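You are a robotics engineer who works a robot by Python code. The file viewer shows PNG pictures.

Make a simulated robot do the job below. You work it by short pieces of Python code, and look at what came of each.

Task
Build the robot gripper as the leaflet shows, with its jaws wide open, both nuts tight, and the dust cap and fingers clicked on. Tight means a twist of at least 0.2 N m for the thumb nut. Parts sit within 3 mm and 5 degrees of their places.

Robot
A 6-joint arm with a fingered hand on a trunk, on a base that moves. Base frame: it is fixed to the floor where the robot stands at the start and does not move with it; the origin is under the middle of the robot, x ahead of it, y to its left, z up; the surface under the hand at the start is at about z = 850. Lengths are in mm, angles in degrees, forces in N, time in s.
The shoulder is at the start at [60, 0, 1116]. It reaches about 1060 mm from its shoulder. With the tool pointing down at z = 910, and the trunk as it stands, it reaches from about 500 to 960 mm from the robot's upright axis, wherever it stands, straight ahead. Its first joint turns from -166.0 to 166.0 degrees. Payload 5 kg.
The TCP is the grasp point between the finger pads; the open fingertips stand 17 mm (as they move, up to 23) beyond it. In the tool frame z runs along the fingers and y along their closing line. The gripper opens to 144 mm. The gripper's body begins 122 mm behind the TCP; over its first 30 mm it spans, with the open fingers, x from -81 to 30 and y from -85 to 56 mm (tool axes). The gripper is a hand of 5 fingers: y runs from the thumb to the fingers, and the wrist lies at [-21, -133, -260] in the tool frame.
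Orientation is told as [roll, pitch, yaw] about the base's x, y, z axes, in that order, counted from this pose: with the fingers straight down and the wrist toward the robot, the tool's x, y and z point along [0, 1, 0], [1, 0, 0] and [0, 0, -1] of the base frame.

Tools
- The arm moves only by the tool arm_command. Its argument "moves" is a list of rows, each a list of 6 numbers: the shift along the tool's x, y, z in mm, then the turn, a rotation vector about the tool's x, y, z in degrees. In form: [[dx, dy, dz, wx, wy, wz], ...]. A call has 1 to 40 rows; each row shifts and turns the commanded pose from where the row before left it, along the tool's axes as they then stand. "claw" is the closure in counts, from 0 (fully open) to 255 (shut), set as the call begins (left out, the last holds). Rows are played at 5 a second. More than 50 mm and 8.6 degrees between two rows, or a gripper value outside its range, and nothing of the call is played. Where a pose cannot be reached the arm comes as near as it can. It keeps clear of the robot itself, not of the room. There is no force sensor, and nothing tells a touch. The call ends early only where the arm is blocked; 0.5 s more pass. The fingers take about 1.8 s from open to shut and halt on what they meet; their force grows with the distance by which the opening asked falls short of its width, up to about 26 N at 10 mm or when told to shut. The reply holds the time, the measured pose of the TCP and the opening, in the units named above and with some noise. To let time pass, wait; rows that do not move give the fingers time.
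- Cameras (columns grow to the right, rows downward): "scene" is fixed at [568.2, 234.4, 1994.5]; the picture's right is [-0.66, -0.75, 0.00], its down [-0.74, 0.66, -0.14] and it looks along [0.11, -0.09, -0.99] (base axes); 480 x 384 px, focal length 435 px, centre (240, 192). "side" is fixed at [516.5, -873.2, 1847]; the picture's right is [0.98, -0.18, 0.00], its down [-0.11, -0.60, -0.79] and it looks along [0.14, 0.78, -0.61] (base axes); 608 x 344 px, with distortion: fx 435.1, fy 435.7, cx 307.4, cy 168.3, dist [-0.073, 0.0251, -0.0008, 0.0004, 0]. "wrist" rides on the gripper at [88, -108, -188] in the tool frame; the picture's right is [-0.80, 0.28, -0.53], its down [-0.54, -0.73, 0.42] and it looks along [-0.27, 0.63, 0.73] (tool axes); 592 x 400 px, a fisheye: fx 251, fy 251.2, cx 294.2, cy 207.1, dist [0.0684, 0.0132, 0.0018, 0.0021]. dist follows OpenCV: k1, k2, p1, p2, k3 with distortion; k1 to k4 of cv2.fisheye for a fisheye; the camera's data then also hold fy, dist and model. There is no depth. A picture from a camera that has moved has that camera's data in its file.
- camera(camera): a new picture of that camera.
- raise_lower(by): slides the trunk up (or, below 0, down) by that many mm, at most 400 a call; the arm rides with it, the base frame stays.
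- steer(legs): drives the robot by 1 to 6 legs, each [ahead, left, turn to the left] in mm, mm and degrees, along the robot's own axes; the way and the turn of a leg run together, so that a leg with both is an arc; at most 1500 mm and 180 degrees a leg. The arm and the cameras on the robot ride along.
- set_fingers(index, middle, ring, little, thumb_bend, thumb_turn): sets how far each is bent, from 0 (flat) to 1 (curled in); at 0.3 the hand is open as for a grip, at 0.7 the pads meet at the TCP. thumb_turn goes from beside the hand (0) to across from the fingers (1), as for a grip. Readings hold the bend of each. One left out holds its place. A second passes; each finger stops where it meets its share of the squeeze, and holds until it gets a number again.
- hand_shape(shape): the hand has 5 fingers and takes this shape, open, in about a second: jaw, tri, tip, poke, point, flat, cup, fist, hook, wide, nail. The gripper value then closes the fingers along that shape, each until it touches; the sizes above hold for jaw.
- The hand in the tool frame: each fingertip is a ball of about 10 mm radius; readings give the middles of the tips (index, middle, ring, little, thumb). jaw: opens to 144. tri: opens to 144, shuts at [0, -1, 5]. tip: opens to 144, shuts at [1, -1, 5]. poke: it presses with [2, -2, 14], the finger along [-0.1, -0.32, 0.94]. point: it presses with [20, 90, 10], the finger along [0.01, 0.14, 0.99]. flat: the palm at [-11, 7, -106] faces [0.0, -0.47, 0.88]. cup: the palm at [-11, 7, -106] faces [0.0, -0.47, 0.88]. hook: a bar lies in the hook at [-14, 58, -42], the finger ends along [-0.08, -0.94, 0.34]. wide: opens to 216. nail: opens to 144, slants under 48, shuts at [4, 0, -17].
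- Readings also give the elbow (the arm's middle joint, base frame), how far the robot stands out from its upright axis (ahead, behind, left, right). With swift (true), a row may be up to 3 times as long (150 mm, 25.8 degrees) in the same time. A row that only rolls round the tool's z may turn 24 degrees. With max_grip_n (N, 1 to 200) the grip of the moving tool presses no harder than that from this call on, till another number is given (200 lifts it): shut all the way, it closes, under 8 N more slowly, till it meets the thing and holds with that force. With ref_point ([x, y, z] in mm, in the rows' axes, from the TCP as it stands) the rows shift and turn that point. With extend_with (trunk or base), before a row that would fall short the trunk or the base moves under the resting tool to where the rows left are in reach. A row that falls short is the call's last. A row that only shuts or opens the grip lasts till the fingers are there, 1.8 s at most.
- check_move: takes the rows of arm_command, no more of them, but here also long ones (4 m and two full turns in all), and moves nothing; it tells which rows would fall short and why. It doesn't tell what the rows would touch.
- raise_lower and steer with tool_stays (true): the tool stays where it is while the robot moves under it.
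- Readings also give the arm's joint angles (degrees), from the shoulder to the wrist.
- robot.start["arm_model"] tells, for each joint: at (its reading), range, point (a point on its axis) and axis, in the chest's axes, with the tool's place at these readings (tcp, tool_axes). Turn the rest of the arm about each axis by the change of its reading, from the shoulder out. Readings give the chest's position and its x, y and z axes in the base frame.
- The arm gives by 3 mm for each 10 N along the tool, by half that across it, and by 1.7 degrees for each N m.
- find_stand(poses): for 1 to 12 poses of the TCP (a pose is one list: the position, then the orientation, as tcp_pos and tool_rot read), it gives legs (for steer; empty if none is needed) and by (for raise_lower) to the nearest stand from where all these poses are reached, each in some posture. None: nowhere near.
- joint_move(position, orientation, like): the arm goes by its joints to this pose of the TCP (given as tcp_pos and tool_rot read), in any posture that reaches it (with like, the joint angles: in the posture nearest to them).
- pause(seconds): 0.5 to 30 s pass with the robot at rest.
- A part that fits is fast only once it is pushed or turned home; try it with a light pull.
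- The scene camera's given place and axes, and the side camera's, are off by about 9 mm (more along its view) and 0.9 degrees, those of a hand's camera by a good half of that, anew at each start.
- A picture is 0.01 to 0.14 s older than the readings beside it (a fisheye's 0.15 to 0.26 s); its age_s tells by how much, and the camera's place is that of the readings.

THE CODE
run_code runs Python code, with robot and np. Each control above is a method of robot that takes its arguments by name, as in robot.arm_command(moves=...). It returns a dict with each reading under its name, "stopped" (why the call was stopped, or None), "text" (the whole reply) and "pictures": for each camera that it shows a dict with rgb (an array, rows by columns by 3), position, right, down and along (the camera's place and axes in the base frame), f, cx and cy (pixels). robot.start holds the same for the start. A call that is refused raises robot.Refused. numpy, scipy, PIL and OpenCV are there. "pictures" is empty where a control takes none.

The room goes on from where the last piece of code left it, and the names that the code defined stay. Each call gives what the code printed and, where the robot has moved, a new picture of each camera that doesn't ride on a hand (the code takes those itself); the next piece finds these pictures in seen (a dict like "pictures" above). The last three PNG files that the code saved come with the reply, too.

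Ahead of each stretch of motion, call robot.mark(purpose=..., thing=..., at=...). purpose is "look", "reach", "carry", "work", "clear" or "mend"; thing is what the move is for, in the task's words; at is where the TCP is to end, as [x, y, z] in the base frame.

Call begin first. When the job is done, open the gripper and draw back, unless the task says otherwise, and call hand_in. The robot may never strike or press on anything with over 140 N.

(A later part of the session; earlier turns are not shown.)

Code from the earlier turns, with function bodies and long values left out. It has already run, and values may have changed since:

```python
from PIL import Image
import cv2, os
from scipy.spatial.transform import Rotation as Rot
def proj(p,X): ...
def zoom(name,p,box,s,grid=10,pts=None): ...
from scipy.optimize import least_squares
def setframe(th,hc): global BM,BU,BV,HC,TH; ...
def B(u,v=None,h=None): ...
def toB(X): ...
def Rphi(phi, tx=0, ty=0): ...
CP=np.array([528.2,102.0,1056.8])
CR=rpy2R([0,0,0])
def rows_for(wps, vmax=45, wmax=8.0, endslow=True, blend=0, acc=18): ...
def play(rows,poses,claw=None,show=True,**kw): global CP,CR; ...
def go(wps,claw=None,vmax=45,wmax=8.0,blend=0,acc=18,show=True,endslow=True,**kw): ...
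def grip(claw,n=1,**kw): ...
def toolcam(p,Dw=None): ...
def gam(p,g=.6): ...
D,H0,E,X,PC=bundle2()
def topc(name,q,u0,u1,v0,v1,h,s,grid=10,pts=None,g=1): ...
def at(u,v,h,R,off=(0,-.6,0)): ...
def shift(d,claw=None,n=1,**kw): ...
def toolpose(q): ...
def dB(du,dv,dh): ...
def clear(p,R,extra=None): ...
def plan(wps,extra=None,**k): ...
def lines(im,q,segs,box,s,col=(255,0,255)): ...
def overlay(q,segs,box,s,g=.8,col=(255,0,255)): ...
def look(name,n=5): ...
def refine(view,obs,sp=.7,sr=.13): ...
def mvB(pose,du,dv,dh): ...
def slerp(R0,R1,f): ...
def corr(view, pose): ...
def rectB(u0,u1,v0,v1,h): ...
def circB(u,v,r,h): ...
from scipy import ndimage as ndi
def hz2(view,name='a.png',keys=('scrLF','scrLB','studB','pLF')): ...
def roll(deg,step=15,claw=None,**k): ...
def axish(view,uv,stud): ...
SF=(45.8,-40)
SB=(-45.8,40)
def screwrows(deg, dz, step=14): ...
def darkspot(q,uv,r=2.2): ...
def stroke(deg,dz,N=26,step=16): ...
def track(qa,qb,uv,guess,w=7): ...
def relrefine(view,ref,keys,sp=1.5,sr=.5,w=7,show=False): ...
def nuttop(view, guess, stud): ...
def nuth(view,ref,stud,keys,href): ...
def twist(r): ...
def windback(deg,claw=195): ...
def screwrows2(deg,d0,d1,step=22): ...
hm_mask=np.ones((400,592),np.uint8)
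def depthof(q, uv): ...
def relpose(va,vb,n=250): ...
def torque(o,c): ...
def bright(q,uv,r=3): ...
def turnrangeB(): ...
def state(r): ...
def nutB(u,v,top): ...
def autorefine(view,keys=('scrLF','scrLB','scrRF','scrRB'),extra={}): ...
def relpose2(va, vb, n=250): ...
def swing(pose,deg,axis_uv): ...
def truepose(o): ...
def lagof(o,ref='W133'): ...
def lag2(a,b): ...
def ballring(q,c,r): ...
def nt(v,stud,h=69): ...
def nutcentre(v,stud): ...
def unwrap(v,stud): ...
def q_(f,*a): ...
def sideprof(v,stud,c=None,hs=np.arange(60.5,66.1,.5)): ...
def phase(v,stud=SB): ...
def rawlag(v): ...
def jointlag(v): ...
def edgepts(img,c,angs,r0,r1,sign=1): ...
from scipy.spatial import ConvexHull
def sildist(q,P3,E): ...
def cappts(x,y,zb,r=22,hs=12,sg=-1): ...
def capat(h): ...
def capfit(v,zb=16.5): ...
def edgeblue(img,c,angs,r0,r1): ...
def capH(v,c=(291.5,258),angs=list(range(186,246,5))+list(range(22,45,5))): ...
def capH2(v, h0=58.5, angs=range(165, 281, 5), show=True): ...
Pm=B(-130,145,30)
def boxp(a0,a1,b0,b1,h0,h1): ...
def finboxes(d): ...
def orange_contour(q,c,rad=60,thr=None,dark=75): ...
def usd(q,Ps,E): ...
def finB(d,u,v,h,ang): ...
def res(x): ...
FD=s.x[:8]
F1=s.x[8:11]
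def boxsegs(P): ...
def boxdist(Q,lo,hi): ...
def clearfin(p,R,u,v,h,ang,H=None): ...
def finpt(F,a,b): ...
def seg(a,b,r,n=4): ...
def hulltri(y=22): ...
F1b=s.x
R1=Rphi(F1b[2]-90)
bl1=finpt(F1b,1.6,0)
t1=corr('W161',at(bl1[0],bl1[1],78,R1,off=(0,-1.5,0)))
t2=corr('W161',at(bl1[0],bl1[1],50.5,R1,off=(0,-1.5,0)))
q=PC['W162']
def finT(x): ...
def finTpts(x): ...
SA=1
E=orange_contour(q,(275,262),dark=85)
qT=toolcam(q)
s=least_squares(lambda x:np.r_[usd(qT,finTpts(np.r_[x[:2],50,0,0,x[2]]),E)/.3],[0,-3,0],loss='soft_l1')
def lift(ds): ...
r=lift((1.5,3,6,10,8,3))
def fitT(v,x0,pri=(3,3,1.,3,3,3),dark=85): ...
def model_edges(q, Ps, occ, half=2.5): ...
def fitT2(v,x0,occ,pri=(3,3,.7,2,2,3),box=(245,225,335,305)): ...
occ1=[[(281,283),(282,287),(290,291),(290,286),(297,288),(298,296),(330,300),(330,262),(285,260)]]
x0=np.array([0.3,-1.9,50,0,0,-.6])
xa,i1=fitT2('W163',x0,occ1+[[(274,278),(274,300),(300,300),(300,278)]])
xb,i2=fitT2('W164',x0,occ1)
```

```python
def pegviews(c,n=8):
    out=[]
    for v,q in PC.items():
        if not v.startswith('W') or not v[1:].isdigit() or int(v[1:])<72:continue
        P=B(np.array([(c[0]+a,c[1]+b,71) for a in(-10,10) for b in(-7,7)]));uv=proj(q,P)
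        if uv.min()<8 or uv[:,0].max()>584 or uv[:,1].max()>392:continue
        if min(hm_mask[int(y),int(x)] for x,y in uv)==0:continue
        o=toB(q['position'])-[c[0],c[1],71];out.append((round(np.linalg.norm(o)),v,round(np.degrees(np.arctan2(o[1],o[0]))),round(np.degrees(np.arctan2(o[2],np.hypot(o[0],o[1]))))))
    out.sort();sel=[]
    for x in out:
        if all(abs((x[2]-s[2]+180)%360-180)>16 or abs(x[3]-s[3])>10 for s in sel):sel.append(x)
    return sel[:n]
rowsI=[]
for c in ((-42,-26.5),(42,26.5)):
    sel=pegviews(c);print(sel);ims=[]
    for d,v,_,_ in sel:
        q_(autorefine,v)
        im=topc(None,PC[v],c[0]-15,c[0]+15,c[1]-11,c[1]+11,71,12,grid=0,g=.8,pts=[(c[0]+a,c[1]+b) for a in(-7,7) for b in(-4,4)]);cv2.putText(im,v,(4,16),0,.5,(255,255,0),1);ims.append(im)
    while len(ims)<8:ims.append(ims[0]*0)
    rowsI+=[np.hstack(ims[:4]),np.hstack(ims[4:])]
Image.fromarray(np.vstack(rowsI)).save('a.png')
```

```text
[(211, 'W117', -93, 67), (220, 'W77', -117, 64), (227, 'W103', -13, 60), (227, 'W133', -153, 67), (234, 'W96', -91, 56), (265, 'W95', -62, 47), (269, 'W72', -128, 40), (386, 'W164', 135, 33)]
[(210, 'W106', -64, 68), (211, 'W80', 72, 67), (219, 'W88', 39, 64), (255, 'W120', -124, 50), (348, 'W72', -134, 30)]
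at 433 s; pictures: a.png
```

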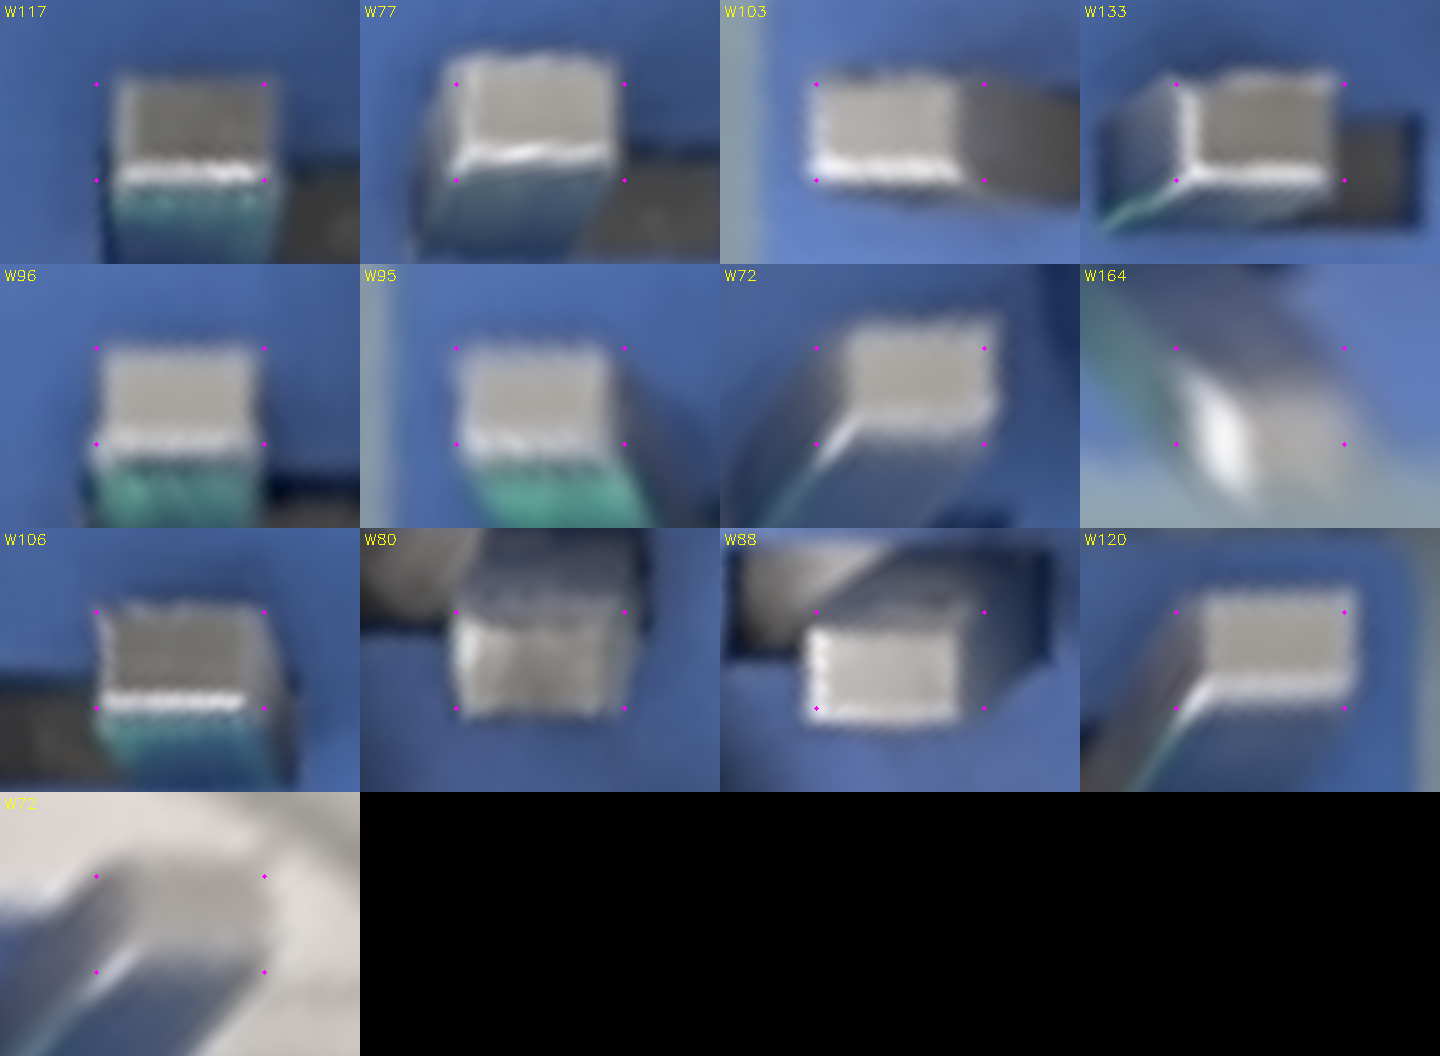

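```python
xT=xb.copy();xT[2]=49.7;xT[0]-=.18;xT[1]+=.2
def finpose(xT,u,v,h,ang=0):
    # tool pose that puts the socket's mouth at (u,v,h), the part upright and turned by ang
    o,Rm=finT(xT);Rp=BM@Rot.from_euler('z',ang,degrees=True).as_matrix();R=Rp@Rm.T
    return (B(u,v,h)-R@(o+Rm@[0,-26.5,0]),R)
HULL=hulltri(15)
pf=finpose(xT,-42.2,-26.6,78);print(toB(pf[0]))
w0=(dB(-2,-12,45),CR.copy());w1=(B(-110,50,138),slerp(CR,pf[1],.6) if False else Rphi(-82));w2=mvB(pf,-4,3,10)
rows,poses=plan([w0,w1,w2,pf],blend=12,vmax=32,acc=10)
print([round(toB(p)[2]) for p,R in poses])
r=play(rows+[[0]*6],poses+[poses[-1]]);state(r)
look('W165',8);autorefine('W165')
q=PC['W165'];Image.fromarray(overlay(q,[rectB(-62,62,-48.3,48.3,52.3),circB(*SB,13,68.6),circB(*SF,13,68.6),circB(0,0,21.4,72),rectB(-48.7,-35.7,-30.8,-22.4,72.3),rectB(35.4,48.4,22.2,30.6,72.3)],(190,170,370,340),6,.7)).save('a.png')
```

```text
[-40.7  -0.5 127.7]
10 rows; leaflet 17 at row 0 [-12.5  44.8 -40. ] wall 181 at row 0 [ 100. -135. -215.]
   every row is in reach
fingertips at the last pose, as now bent (base frame): [[621.0, 152.0, 973.0], [602.0, 137.0, 973.0], [571.0, 140.0, 1072.0], [556.0, 130.0, 1079.0], [593.0, 168.0, 975.0]]
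[90, 108, 127, 131, 135, 138, 138, 138, 135, 128]
t 435.1 B [-40.8  -1.7 129.2] phi -87.8 rp [-0.2, -1.0] w 7.8 q [-29.8, 11.0, 0.0, 96.8, -64.7, 85.0, 71.0] stop None
   err(B) meas-cmd [-0.2 -1.2  1.5] rot(tool) [-0.2  0.1 -0.4]
   tips [12.  13.6  6.3] [-13.6  12.8   6.6] [  0.4 -16.3   4.2] twist -1.2 tool err [-1.2 -0.2 -1.5]
['scrLF', 'scrLB', 'scrRB'] W165 corr [ 0.5  0.2  0.  -0.1  0.1 -0.1] res 1.6488499434869937 tool [-40.6  -3.3 130.1] cmd [-40.7  -0.5 127.7]
at 435 s; pictures: scene, side, a.png
```

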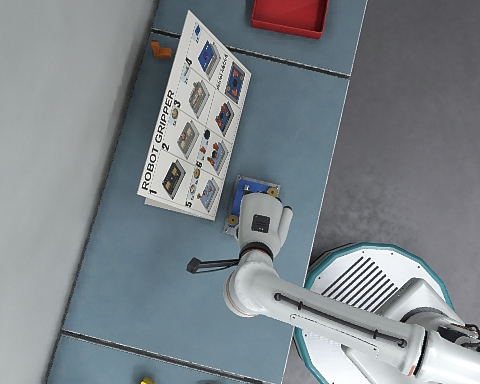

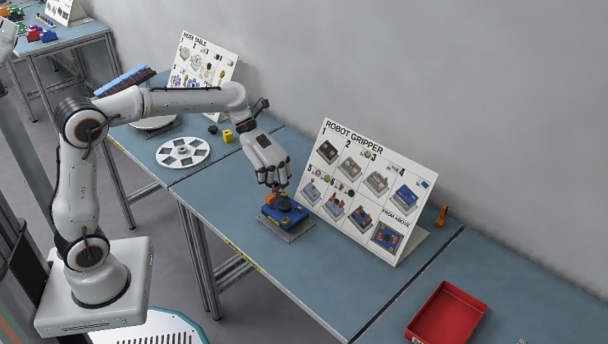

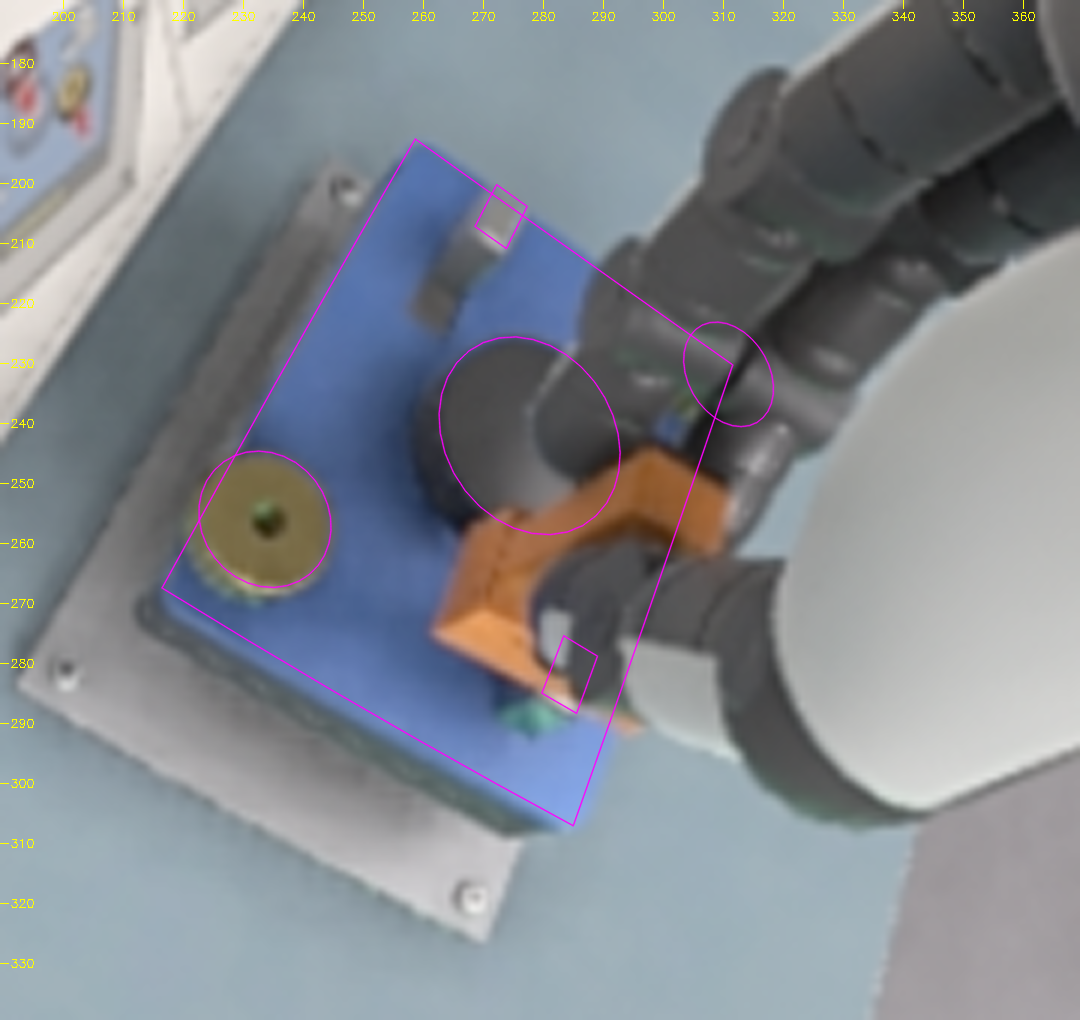

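```python
q=PC['W165']
hz2('W165','b.png',keys=('scrLF','scrLB','scrRB','pLF'))
occ2=[[(281,281),(282,286),(290,290),(290,285),(297,287),(298,296),(330,300),(330,260),(285,258)]]
xc,i1=fitT2('W165',xT,occ2,pri=(3,3,.4,2,2,3))
Image.fromarray(i1).save('a.png')
```

```text
scrLF [267.6 318.1]
scrLB [200.4 280.5]
scrRB [246.8 200.5]
pLF [269.4 325.9]
W165 [1.59, -2.72, 49.48, 2.26, 0.94, -0.42] sd [0.18, 0.21, 0.46, 0.19, 0.17, 0.35] res 0.09 95 socket mouth [-24.91, -2.53, 49.91]
at 435 s; pictures: b.png, a.png
```

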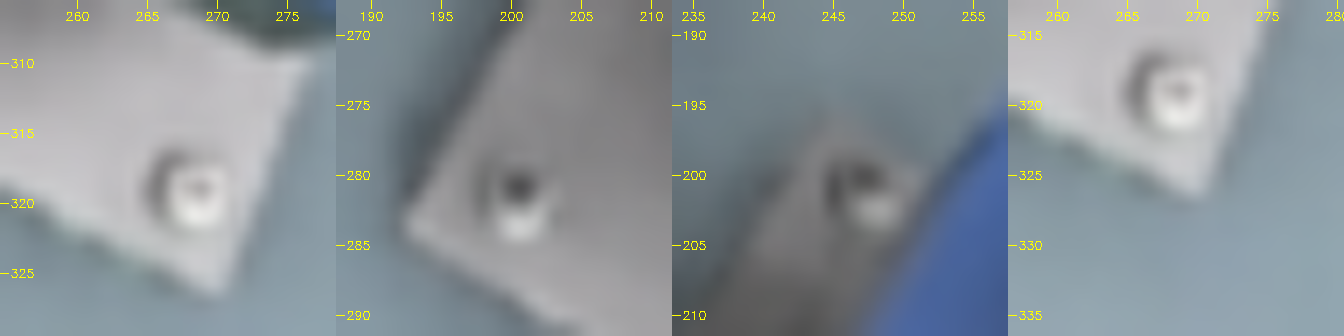

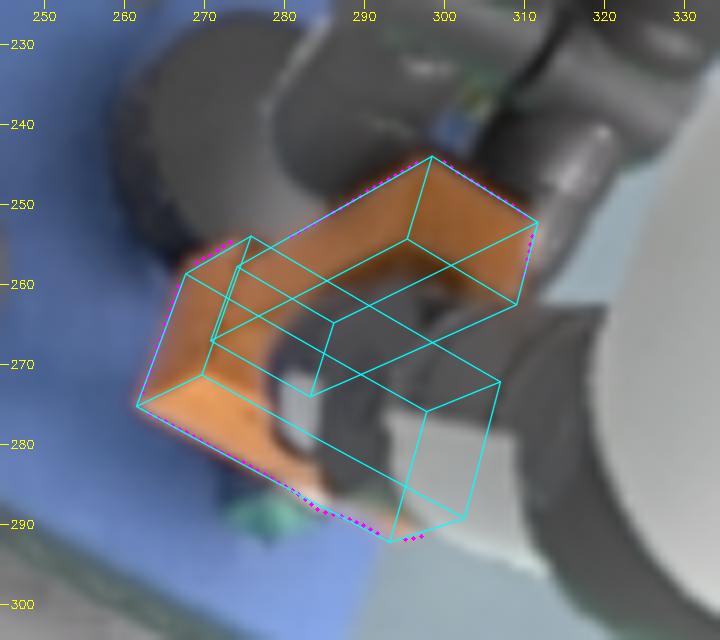

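```python
refine('W165',{'scrLF':(268.7,319.1),'scrLB':(200.6,281.1),'scrRB':(247.3,200.8),'pLF':(270.2,326.8),'pLB':(192.3,283.5),(-45.8,40,68.5):(234.0,256.3)})
def partpose(v,xT):
    p,R=toolpose(PC[v]);o,Rm=finT(xT);m=toB(p+R@(o+Rm@[0,-26.5,0]));e=Rot.from_matrix(BM.T@R@Rm).as_euler('ZYX',degrees=True);print(v,'mouth',m.round(2).tolist(),'yaw %.1f about v %.1f about u %.1f'%tuple(e));return m
partpose('W165',xc)
xT=xc.copy()
def tg(h,du=0,dv=0):return corr('W165',finpose(xT,-42.2+du,-26.6+dv,h))
r=go([tg(75.5),tg(66)],vmax=4,wmax=2.5,acc=3);r=play([[0]*6],[(CP,CR)],show=False);state(r)
look('W166',8);q=PC['W166']
relrefine('W166','W165',['scrLF','scrLB','scrRB','pLF','pLB']) if False else None
o=relpose2('W165','W166');print(q_(lag2,'W165','W166').round(2).tolist())
def chain(a,b):
    o=q_(relpose2,a,b);pA,RA=toolpose(PC[a]);RB=RA@Rot.from_rotvec(np.radians(o[3:])).as_matrix();pB=pA+RB@o[:3]
    t=toolcam(PC[b]);q=dict(PC[b]);q['position']=pB+RB@t['position']
    for k in ('right','down','along'):q[k]=RB@np.array(t[k])
    PC[b]=q
chain('W165','W166')
xd,i1=fitT2('W166',xT,occ2,pri=(3,3,1,2,2,3));partpose('W166',xd)
Image.fromarray(i1).save('a.png')
```

```text
W165 corr [ 0.1  0.2  0.6  0.  -0.   0. ] res 0.3976257312049256 tool [-40.1  -2.6 129.3] cmd [-40.7  -0.5 127.7]
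W165 mouth [-40.9, -27.62, 79.42] yaw 2.6 about v 1.3 about u 0.8
t 436.8 B [-41.9  -0.1 116.4] phi -90.3 rp [-0.8, -2.2] w 7.7 q [-30.6, 13.2, 0.0, 96.3, -66.5, 86.8, 73.9] stop None
   err(B) meas-cmd [ 0.1 -1.2  2.4] rot(tool) [-0.1  0.3 -0.4]
   tips [12.  13.6  6.3] [-13.6  12.8   6.6] [  0.4 -16.3   4.2] twist -1.2 tool err [-1.3  0.2 -2.5]
W165 -> W166 171 pts, tool shift [2.98, -2.01, 13.63] turn [-1.209, -0.733, 2.44] median res 0.07
[1.04, -0.18, -0.04, 0.06, 0.17, -0.1]
W166 [1.53, -3.65, 49.0, 2.91, 0.61, 0.13] sd [0.3, 0.34, 0.82, 0.27, 0.19, 0.33] res 0.06 95 socket mouth [-24.97, -3.72, 49.28]
W166 mouth [-43.59, -25.39, 66.54] yaw -0.5 about v 0.7 about u -0.1
at 437 s; pictures: scene, side, a.png
```

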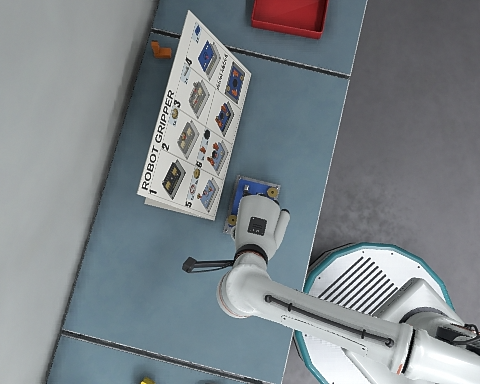

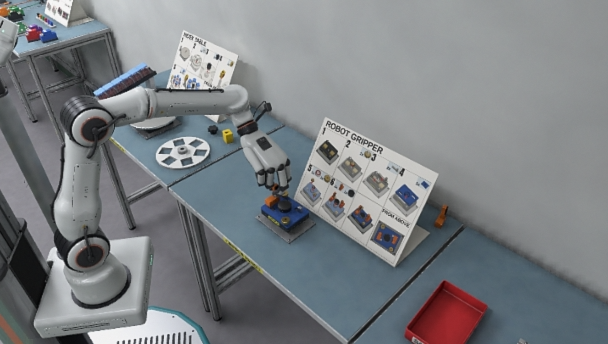

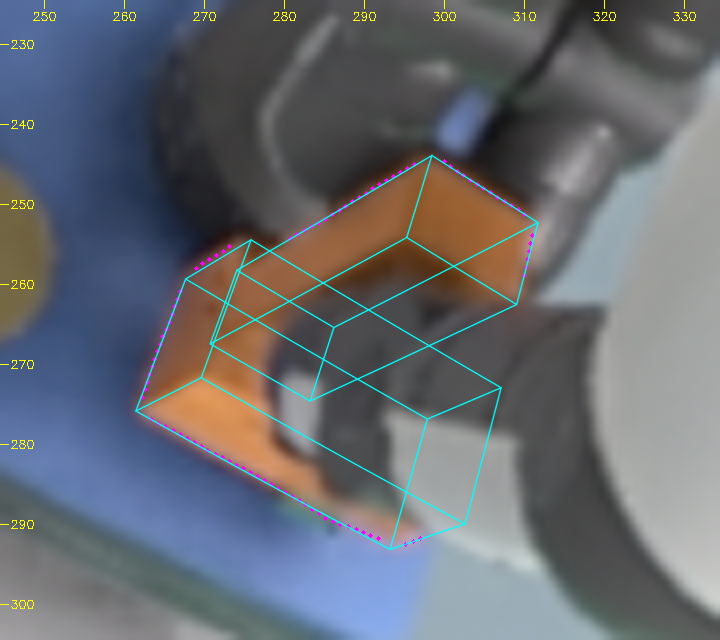

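```python
r=go([(dB(.5,-.6,-3),CR),(dB(.5,-.6,-10),CR)],vmax=3,acc=3);r=play([[0]*6],[(CP,CR)],show=False);state(r)
look('W167',8);print(q_(lag2,'W166','W167').round(2).tolist());chain('W166','W167')
xe,i1=fitT2('W167',xd,occ2,pri=(3,3,2,2,2,3));partpose('W167',xe)
def finfitB(v,x0,occ,ang0=0,pri=(.4,.4,3,1.5,1.5,1.5)):
    # the part on its peg: mouth u,v,h and small turns, fitted in the bench frame
    q=PC[v]
    def pts(x):
        Rm=Rot.from_rotvec(np.radians(x[3:6])).as_matrix()@Rot.from_euler('z',ang0,degrees=True).as_matrix()
        return [B((P-[0,-26.5,0])@Rm.T+x[:3]) for P in finboxes(FD)]
    x=np.array(x0,float)
    for it in range(3):
        E=model_edges(q,pts(x),occ)
        s=least_squares(lambda y:np.r_[usd(q,pts(y),E)/.3,(y-x0)/np.array(pri)],x,loss='soft_l1');x=s.x
    print(v,'mouth',x[:3].round(2).tolist(),'turn about u,v,h',x[3:].round(2).tolist(),'res %.2f'%(np.median(np.abs(s.fun))*.3),len(E));return x,pts(x),E
finfitB('W167',np.array([-42.4,-26.4,57,0,0,0]),occ2)
Image.fromarray(i1).save('a.png')
```

```text
t 438.4 B [-39.3  -0.1 107.3] phi -90.3 rp [-0.8, -2.2] w 8.1 q [-30.5, 13.5, 0.0, 97.1, -66.3, 85.5, 75.1] stop None
   err(B) meas-cmd [ 2.1 -0.6  3.3] rot(tool) [-0.1  0.3 -0.4]
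   tips [13.7 14.1  6. ] [-11.1  12.7   6. ] [  0.4 -16.3   4.2] twist 0.9 tool err [-0.7  2.  -3.3]
[0.15, 0.32, -1.96, 0.02, 0.13, -0.01]
W167 [2.31, -4.0, 47.78, 2.31, 0.88, -0.29] sd [0.37, 0.42, 1.03, 0.32, 0.22, 0.32] res 0.06 95 socket mouth [-24.18, -3.88, 48.19]
W167 mouth [-43.03, -24.83, 59.53] yaw -0.0 about v 0.1 about u 0.2
W167 mouth [-42.44, -25.38, 58.12] turn about u,v,h [0.41, 0.48, 0.0] res 0.07 95
at 439 s; pictures: scene, side, a.png
```

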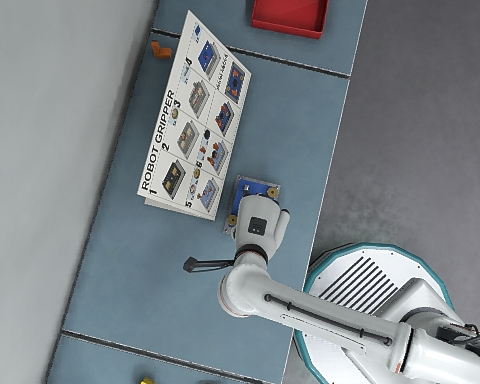

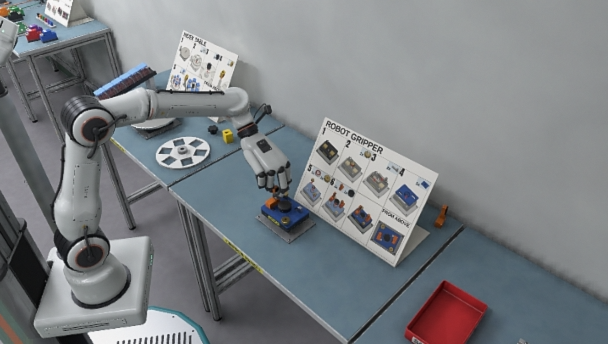

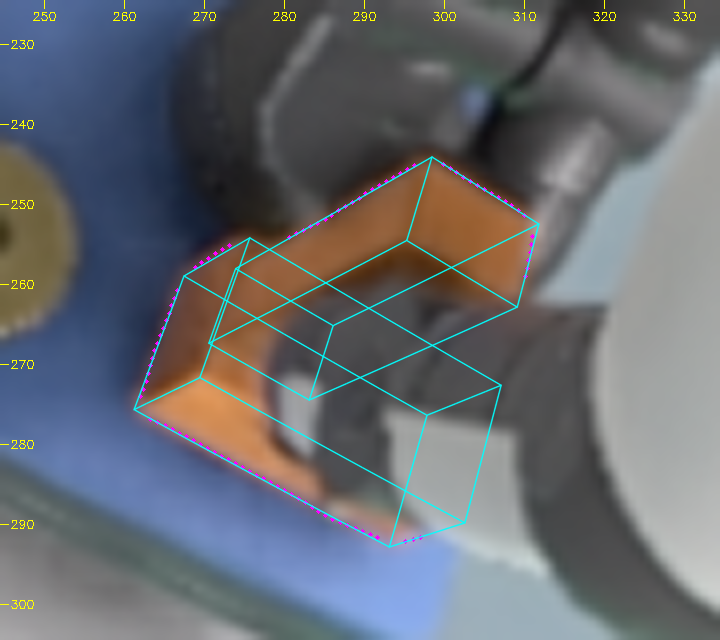

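```python
Rp1=Rphi(-105)
thumbT=np.array([-0.1,-7,17.])
def thumbat(u,v,h,R):return (B(u,v,h)-R@thumbT,R)
hov=thumbat(-42.2,-27.8,82,Rp1)
mid=(B(-38,-24,102),Rphi(-94))
rows,poses=rows_for([corr('W167',mid),corr('W167',hov)],vmax=12,wmax=5,acc=6,blend=5)
H=hulltri(26);print([clearfin(p,R,-42.4,1.0,58,0,H)[0] for p,R in poses]);print(clearfin(*hov,-42.4,1.0,58,0,hulltri(5)),clear(*hov))
print([ (toB(hov[0]+hov[1]@np.array(t))).round(1).tolist() for t in ((12.5,4.7,5.4),(-11.8,5.5,4.9),(-.1,-7,3.5))])
```

```text
[np.float64(7.3), np.float64(7.1), np.float64(9.5), np.float64(9.0), np.float64(8.0), np.float64(7.5)]
(np.float64(2.0), array([12.5,  5. ,  5.5, 11. ])) (np.float64(132.06600275147727), np.float64(282.9819870153416), array([12.5, 15. ,  5.5]), array([ 100., -135., -215.]))
[[-27.6, -18.7, 93.6], [-33.2, -42.3, 94.1], [-42.2, -27.8, 95.5]]
at 439 s; pictures: none, as the robot has not moved
```

```python
robot.mark(purpose='work',thing='finger',at=thumbat(-42.2,-27.8,75,Rp1)[0].tolist())
r=play([[0]*6]*2+rows,[(CP,CR)]*2+poses,claw=203);state(r)
look('W168',6);chain('W167','W168')
r=grip(255,2,max_grip_n=12);state(r)
look('W169',6);chain('W168','W169')
p,R=toolpose(PC['W169']);print('thumb end',toB(p+R@thumbT))
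ims=[]
for v in ('W168','W169'):
    q=PC[v];box=(225,205,335,305);im=zoom(None,gam(q,.7),box,6).copy()
    ims.append(lines(im,q,sum([boxsegs(P) for P in finB(FD,-42.4,1.1,58.1,0)],[]),np.array(box),6,(0,255,255)))
Image.fromarray(np.hstack(ims)).save('a.png')
```

```text
t 441.8 B [-34.9 -30.4  97.6] phi -104.9 rp [-0.1, -0.5] w 26.3 q [-29.1, 14.1, 0.0, 97.2, -65.8, 93.8, 81.9] stop None
   err(B) meas-cmd [ 1.1 -1.5  2.2] rot(tool) [-0.4  0.4 -0.5]
   tips [13.4 24.3  5.5] [-12.3  23.6   5.9] [  0.  -25.7   5.1] twist 0.5 tool err [-1.2  1.5 -2.2]
t 443.5 B [-34.6 -30.5  97.9] phi -104.9 rp [-0.1, -0.5] w 0.1 q [-29.1, 14.1, 0.0, 97.1, -65.8, 93.8, 81.8] stop None
   err(B) meas-cmd [ 1.4 -1.6  2.5] rot(tool) [-0.4  0.4 -0.5]
   tips [12.0, 4.8, 6.0] [-0.3, -8.0, 3.6] bend [0.7, 0.71, 0.97, 0.98, 0.7, 1.0]
   tips [12.   4.8  6. ] [-11.8   4.    5.3] [-0.3 -8.   3.6] twist 0.4 tool err [-1.2  1.8 -2.5]
thumb end [-40.4 -28.7  80.7]
at 444 s; pictures: scene, side, a.png
```

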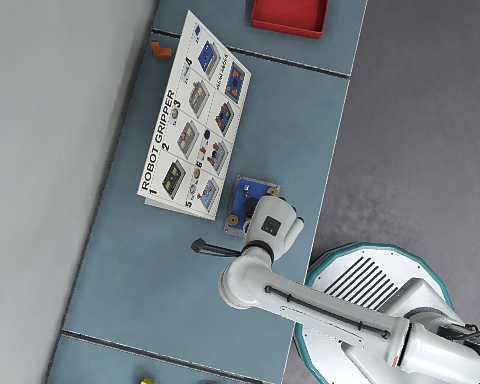

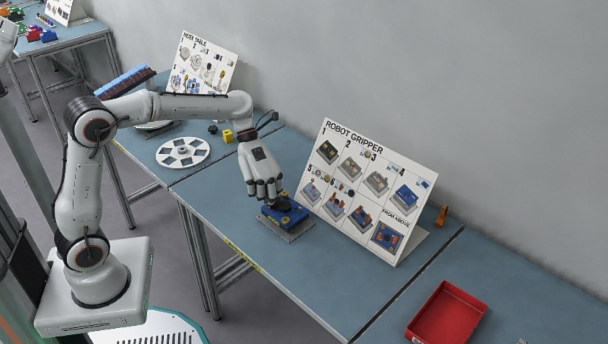

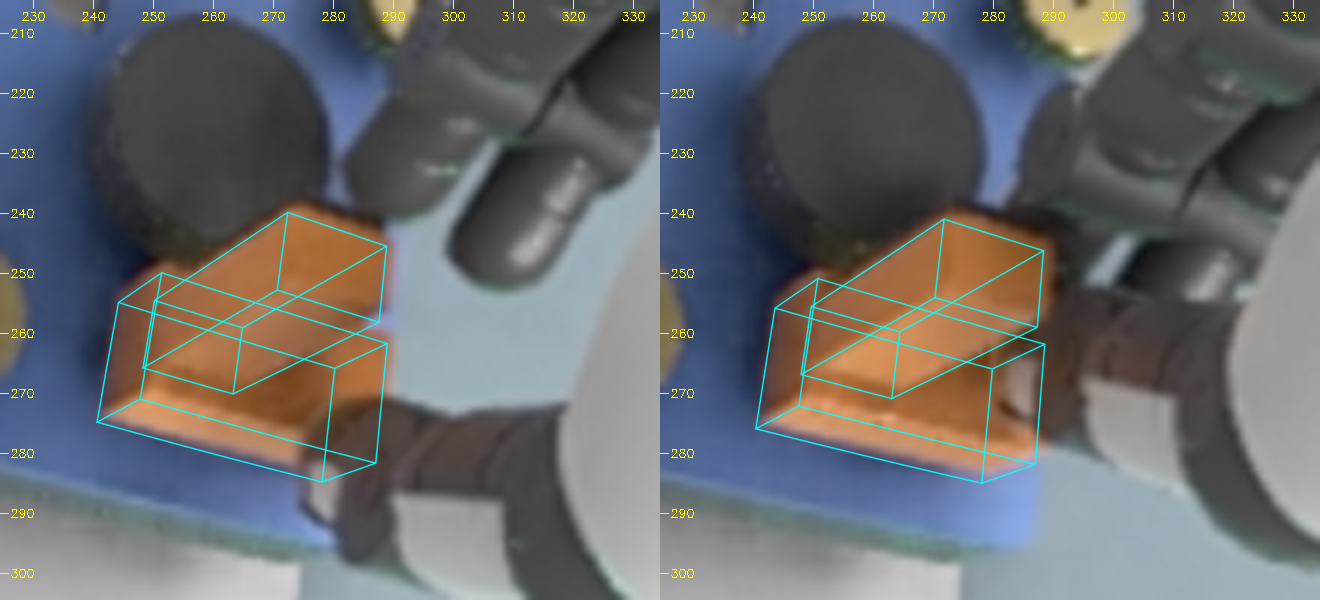

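```python
q=PC['W169']
hz2('W169','b.png',keys=('scrLF','scrLB','scrRB','pLF','pLB'))
Image.fromarray(overlay(q,[rectB(-62,62,-48.3,48.3,52.3),circB(*SB,13,68.6),circB(*SF,13,68.6),circB(0,0,21.4,72),rectB(35.4,48.4,22.2,30.6,72.3)],(160,160,340,340),6,.7)).save('a.png')
```

```text
scrLF [268.9 309.3]
scrLB [185.2 291.2]
scrRB [213.2 184.2]
pLF [272.8 316.6]
pLB [176.1 296.8]
at 444 s; pictures: b.png, a.png
```

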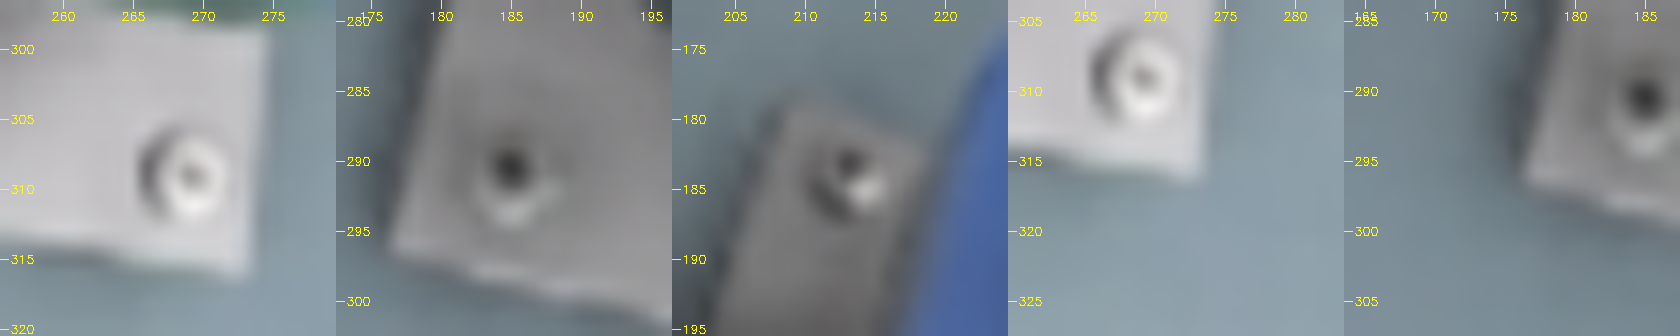

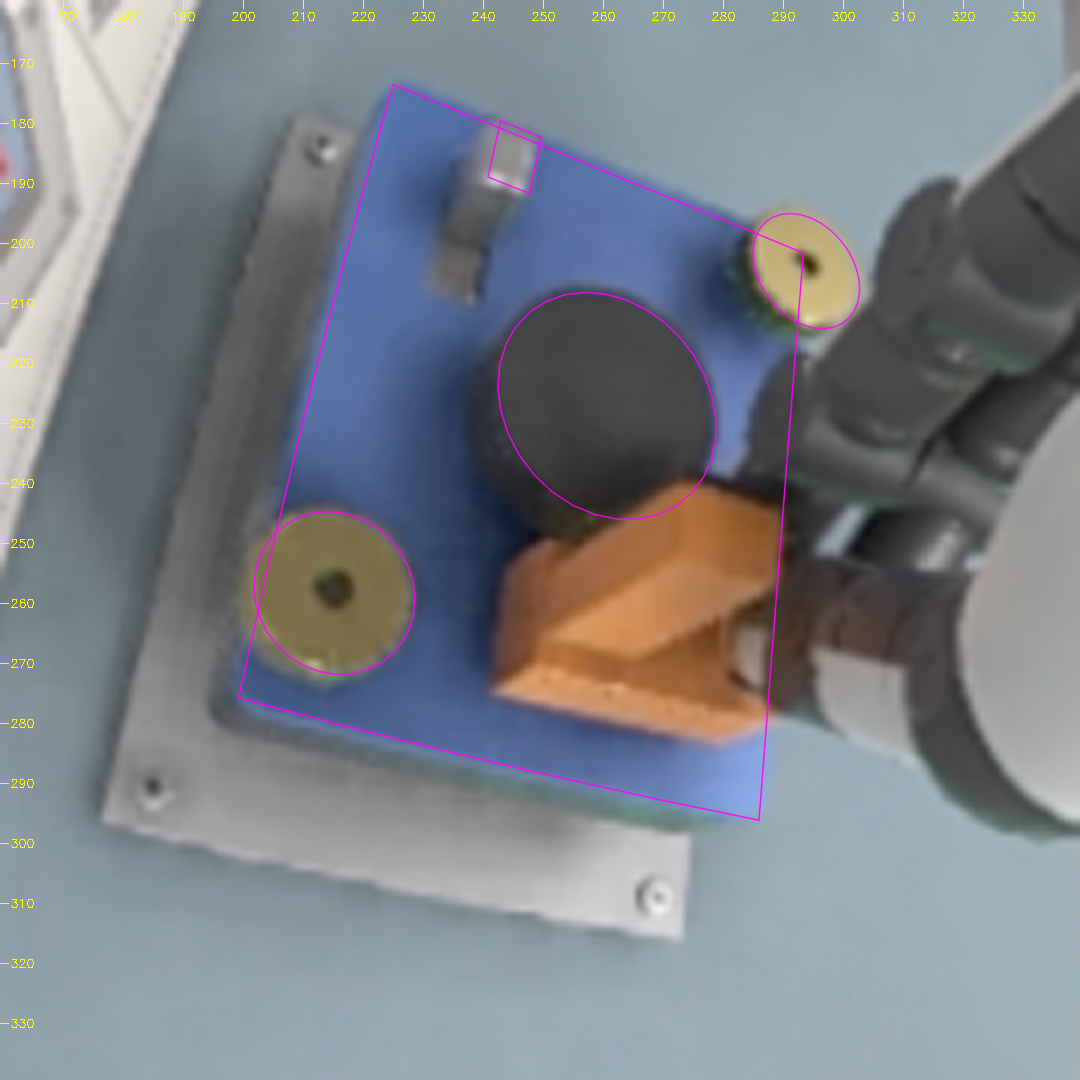

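```python
refine('W169',{'scrLF':(269.3,309.0),'scrLB':(185.1,290.6),'scrRB':(213.1,183.3),'pLF':(273.2,316.5),'pLB':(176.2,296.6),(-45.8,40,68.5):(214.7,257.3),(45.8,-40,68.6):(293.5,202.9)})
occ3=[[(280,261),(279,272),(285,279),(310,279),(310,261)]]
x1,_,E=finfitB('W169',np.array([-42.2,-26.4,58,0,0,0]),occ3,pri=(1,1,2,1.5,1.5,1.5))
p,R=toolpose(PC['W169']);te=toB(p+R@np.array([-.3,-8,17]));print('thumb end',te)
d=np.array([x1[0],x1[1]-1.5])-te[:2];print(d)
r=go([(dB(d[0],d[1],-3),CR),(dB(d[0],d[1],-16.5),CR)],vmax=4,acc=3);r=play([[0]*6],[(CP,CR)],show=False);state(r)
look('W170',8);print(q_(lag2,'W169','W170').round(2).tolist());chain('W169','W170')
x2,P2,E=finfitB('W170',x1,occ3,pri=(.3,.3,3,1.5,1.5,1.5))
p,R=toolpose(PC['W170']);print('thumb end',toB(p+R@np.array([-.3,-8,17])))
q=PC['W170'];box=(225,205,335,305);im=zoom(None,gam(q,.7),box,8,pts=E).copy()
Image.fromarray(lines(im,q,sum([boxsegs(P) for P in P2],[]),np.array(box),8,(0,255,255))).save('a.png')
```

```text
W169 corr [-0.2  0.5  0.6 -0.  -0.1  0.1] res 0.5872343786344061 tool [-34.1 -31.1  96.6] cmd [-36.  -28.8  95.4]
W169 mouth [-41.81, -25.64, 59.16] turn about u,v,h [0.77, -0.01, 1.05] res 0.05 107
thumb end [-41.9 -29.4  79.6]
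[0.  2.2]
t 444.8 B [-34.6 -28.5  92.7] phi -104.7 rp [0.6, 0.0] w 0.1 q [-29.0, 14.5, 0.0, 97.4, -65.1, 92.3, 83.1] stop None
   err(B) meas-cmd [ 1.3 -1.9 13.8] rot(tool) [ 0.1  1.1 -0.7]
   tips [11.8  5.8  5.2] [-12.2   5.3   5.5] [-1.3 -6.1  2.6] twist 1.1 tool err [ -1.7   1.9 -13.7]
[0.12, -1.22, -12.07, 0.45, 0.79, -0.14]
W170 mouth [-41.86, -25.45, 59.06] turn about u,v,h [0.69, -0.06, 1.17] res 0.04 108
thumb end [-43.  -26.3  75.3]
at 445 s; pictures: scene, side, a.png
```

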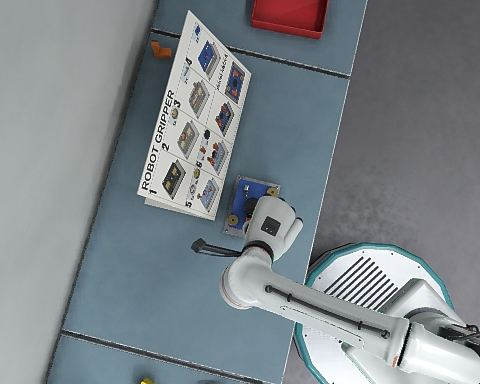

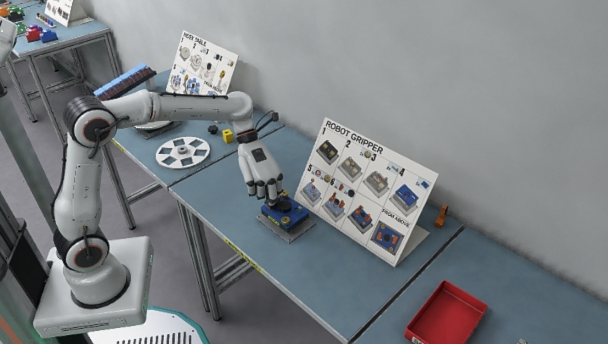

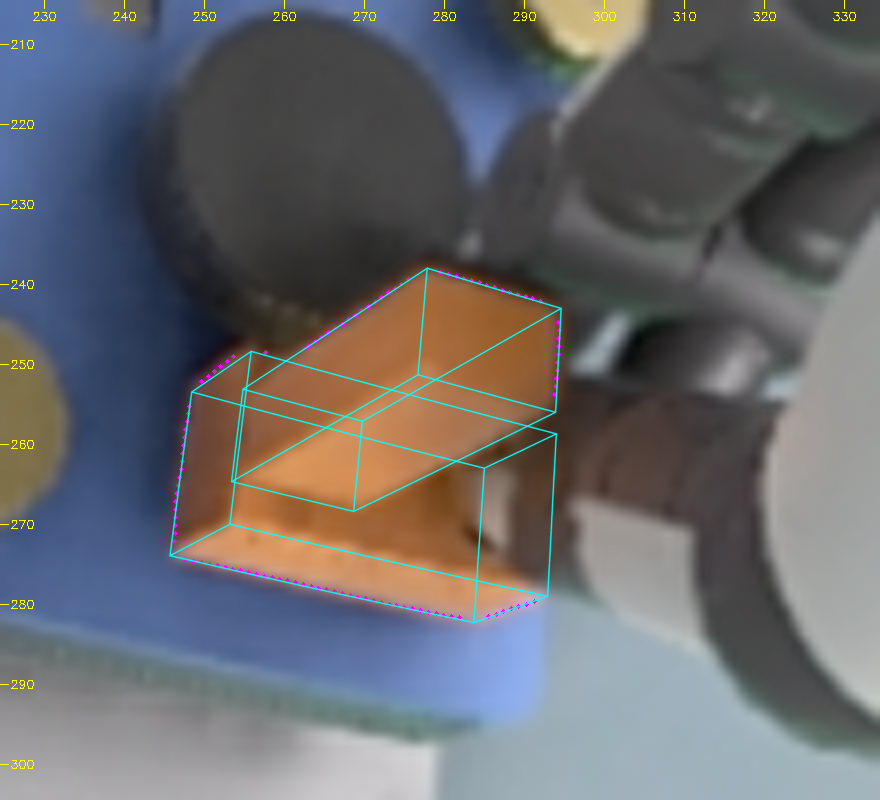

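```python
r=go([(dB(0,0,18),CR)],vmax=8,acc=5,show=False)
Rg=Rphi(-89)
bl=(x2[0]-.5,x2[1]+26.5)
pgr=corr('W169',at(bl[0],bl[1],107,Rg,off=(0.3,-2.4,0)))
mid=corr('W169',(B(-38,-24,102),Rphi(-94)))
rows,poses=rows_for([mid,pgr],vmax=12,wmax=5,acc=6,blend=5)
r=play([[0]*6]*2+rows,[(CP,CR)]*2+poses,claw=203);state(r)
look('W171',6);chain('W169','W171')
p,R=toolpose(PC['W171']);print('blade in tool',R.T@(B(bl[0],bl[1],102)-p))
q=PC['W171'];Image.fromarray(zoom(None,gam(q,.7),(235,215,335,305),8)).save('a.png')
```

```text
t 448.9 B [-39.9   1.8 106.7] phi -88.9 rp [-0.3, 0.2] w 30.0 q [-29.3, 12.9, 0.0, 97.2, -63.1, 83.1, 73.0] stop None
   err(B) meas-cmd [ 1.9 -1.2  0.9] rot(tool) [-0.2  0.  -0.6]
   tips [11.8 25.   5.4] [-11.9  25.3   5.6] [ -0.3 -26.1   4. ] twist 0.3 tool err [-1.3  1.9 -0.9]
blade in tool [ 2.1 -0.9  4. ]
at 449 s; pictures: scene, side, a.png
```

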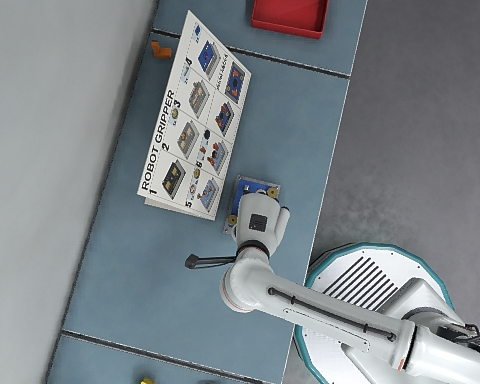

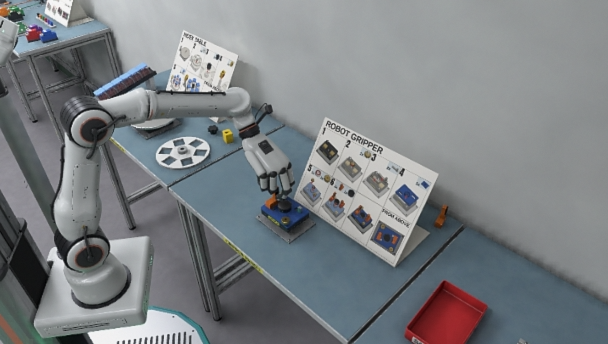

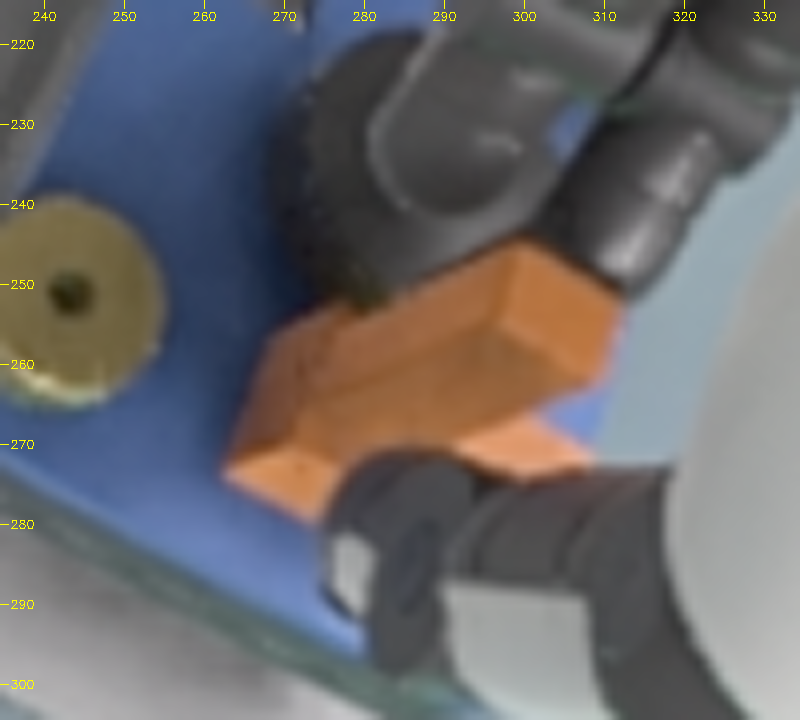

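```python
r=shift((1.3,0,0),claw=255,n=3,max_grip_n=10);state(r)
look('W172',6);chain('W171','W172')
r=go([(dB(0,1.0,4),CR)],vmax=2.1,acc=2.1);r=play([[0]*6],[(CP,CR)],show=False);state(r)
look('W173',8);chain('W171','W173')
print(q_(lag2,'W171','W172').round(2).tolist(),q_(lag2,'W171','W173').round(2).tolist())
occ4=[[(274,270),(274,300),(330,300),(330,262),(300,262),(285,268)]]
for v,oc in (('W171',occ4),('W172',occ2),('W173',occ2)):x3,P2,E=finfitB(v,x2,oc,pri=(.3,.3,3,1.5,1.5,1.5))
Image.fromarray(np.hstack([zoom(None,gam(PC[v],.7),(235,215,325,305),7) for v in ('W172','W173')])).save('a.png')
```

```text
t 450.0 B [-41.4   3.1 105.8] phi -88.9 rp [-0.1, 0.3] w 10.4 q [-29.3, 12.9, 0.0, 97.1, -63.0, 83.0, 73.2] stop None
   err(B) meas-cmd [ 0.5 -1.3  0. ] rot(tool) [-0.1  0.2 -0.6]
   tips [12.9, 12.9, 6.4] [0.2, -18.2, 4.5]
   tips [12.9 12.9  6.4] [-12.2  16.6   5.9] [  0.2 -18.2   4.5] twist 0.2 tool err [-1.3  0.4 -0. ]
t 451.1 B [-41.1   3.9 109.8] phi -88.9 rp [-0.1, 0.3] w 8.8 q [-29.3, 12.9, 0.0, 96.8, -63.1, 83.3, 72.8] stop None
   err(B) meas-cmd [ 0.7 -1.5  0. ] rot(tool) [-0.1  0.2 -0.6]
   tips [12.4  8.1  5.1] [-12.2  14.6   5.9] [ -0.9 -15.7   3.8] twist 1.0 tool err [-1.5  0.7 -0.3]
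[2.2, 0.27, -0.33, 0.09, 0.5, -0.62] [1.93, -0.48, 1.1, 0.09, 0.49, -0.7]
W171 mouth [-41.88, -25.74, 58.21] turn about u,v,h [0.84, 0.1, 2.36] res 0.07 72
W172 mouth [-43.66, -25.95, 56.59] turn about u,v,h [1.32, 0.58, -0.9] res 0.12 83
W173 mouth [-43.8, -25.77, 57.33] turn about u,v,h [3.04, 0.65, -0.31] res 0.08 88
at 452 s; pictures: scene, side, a.png
```

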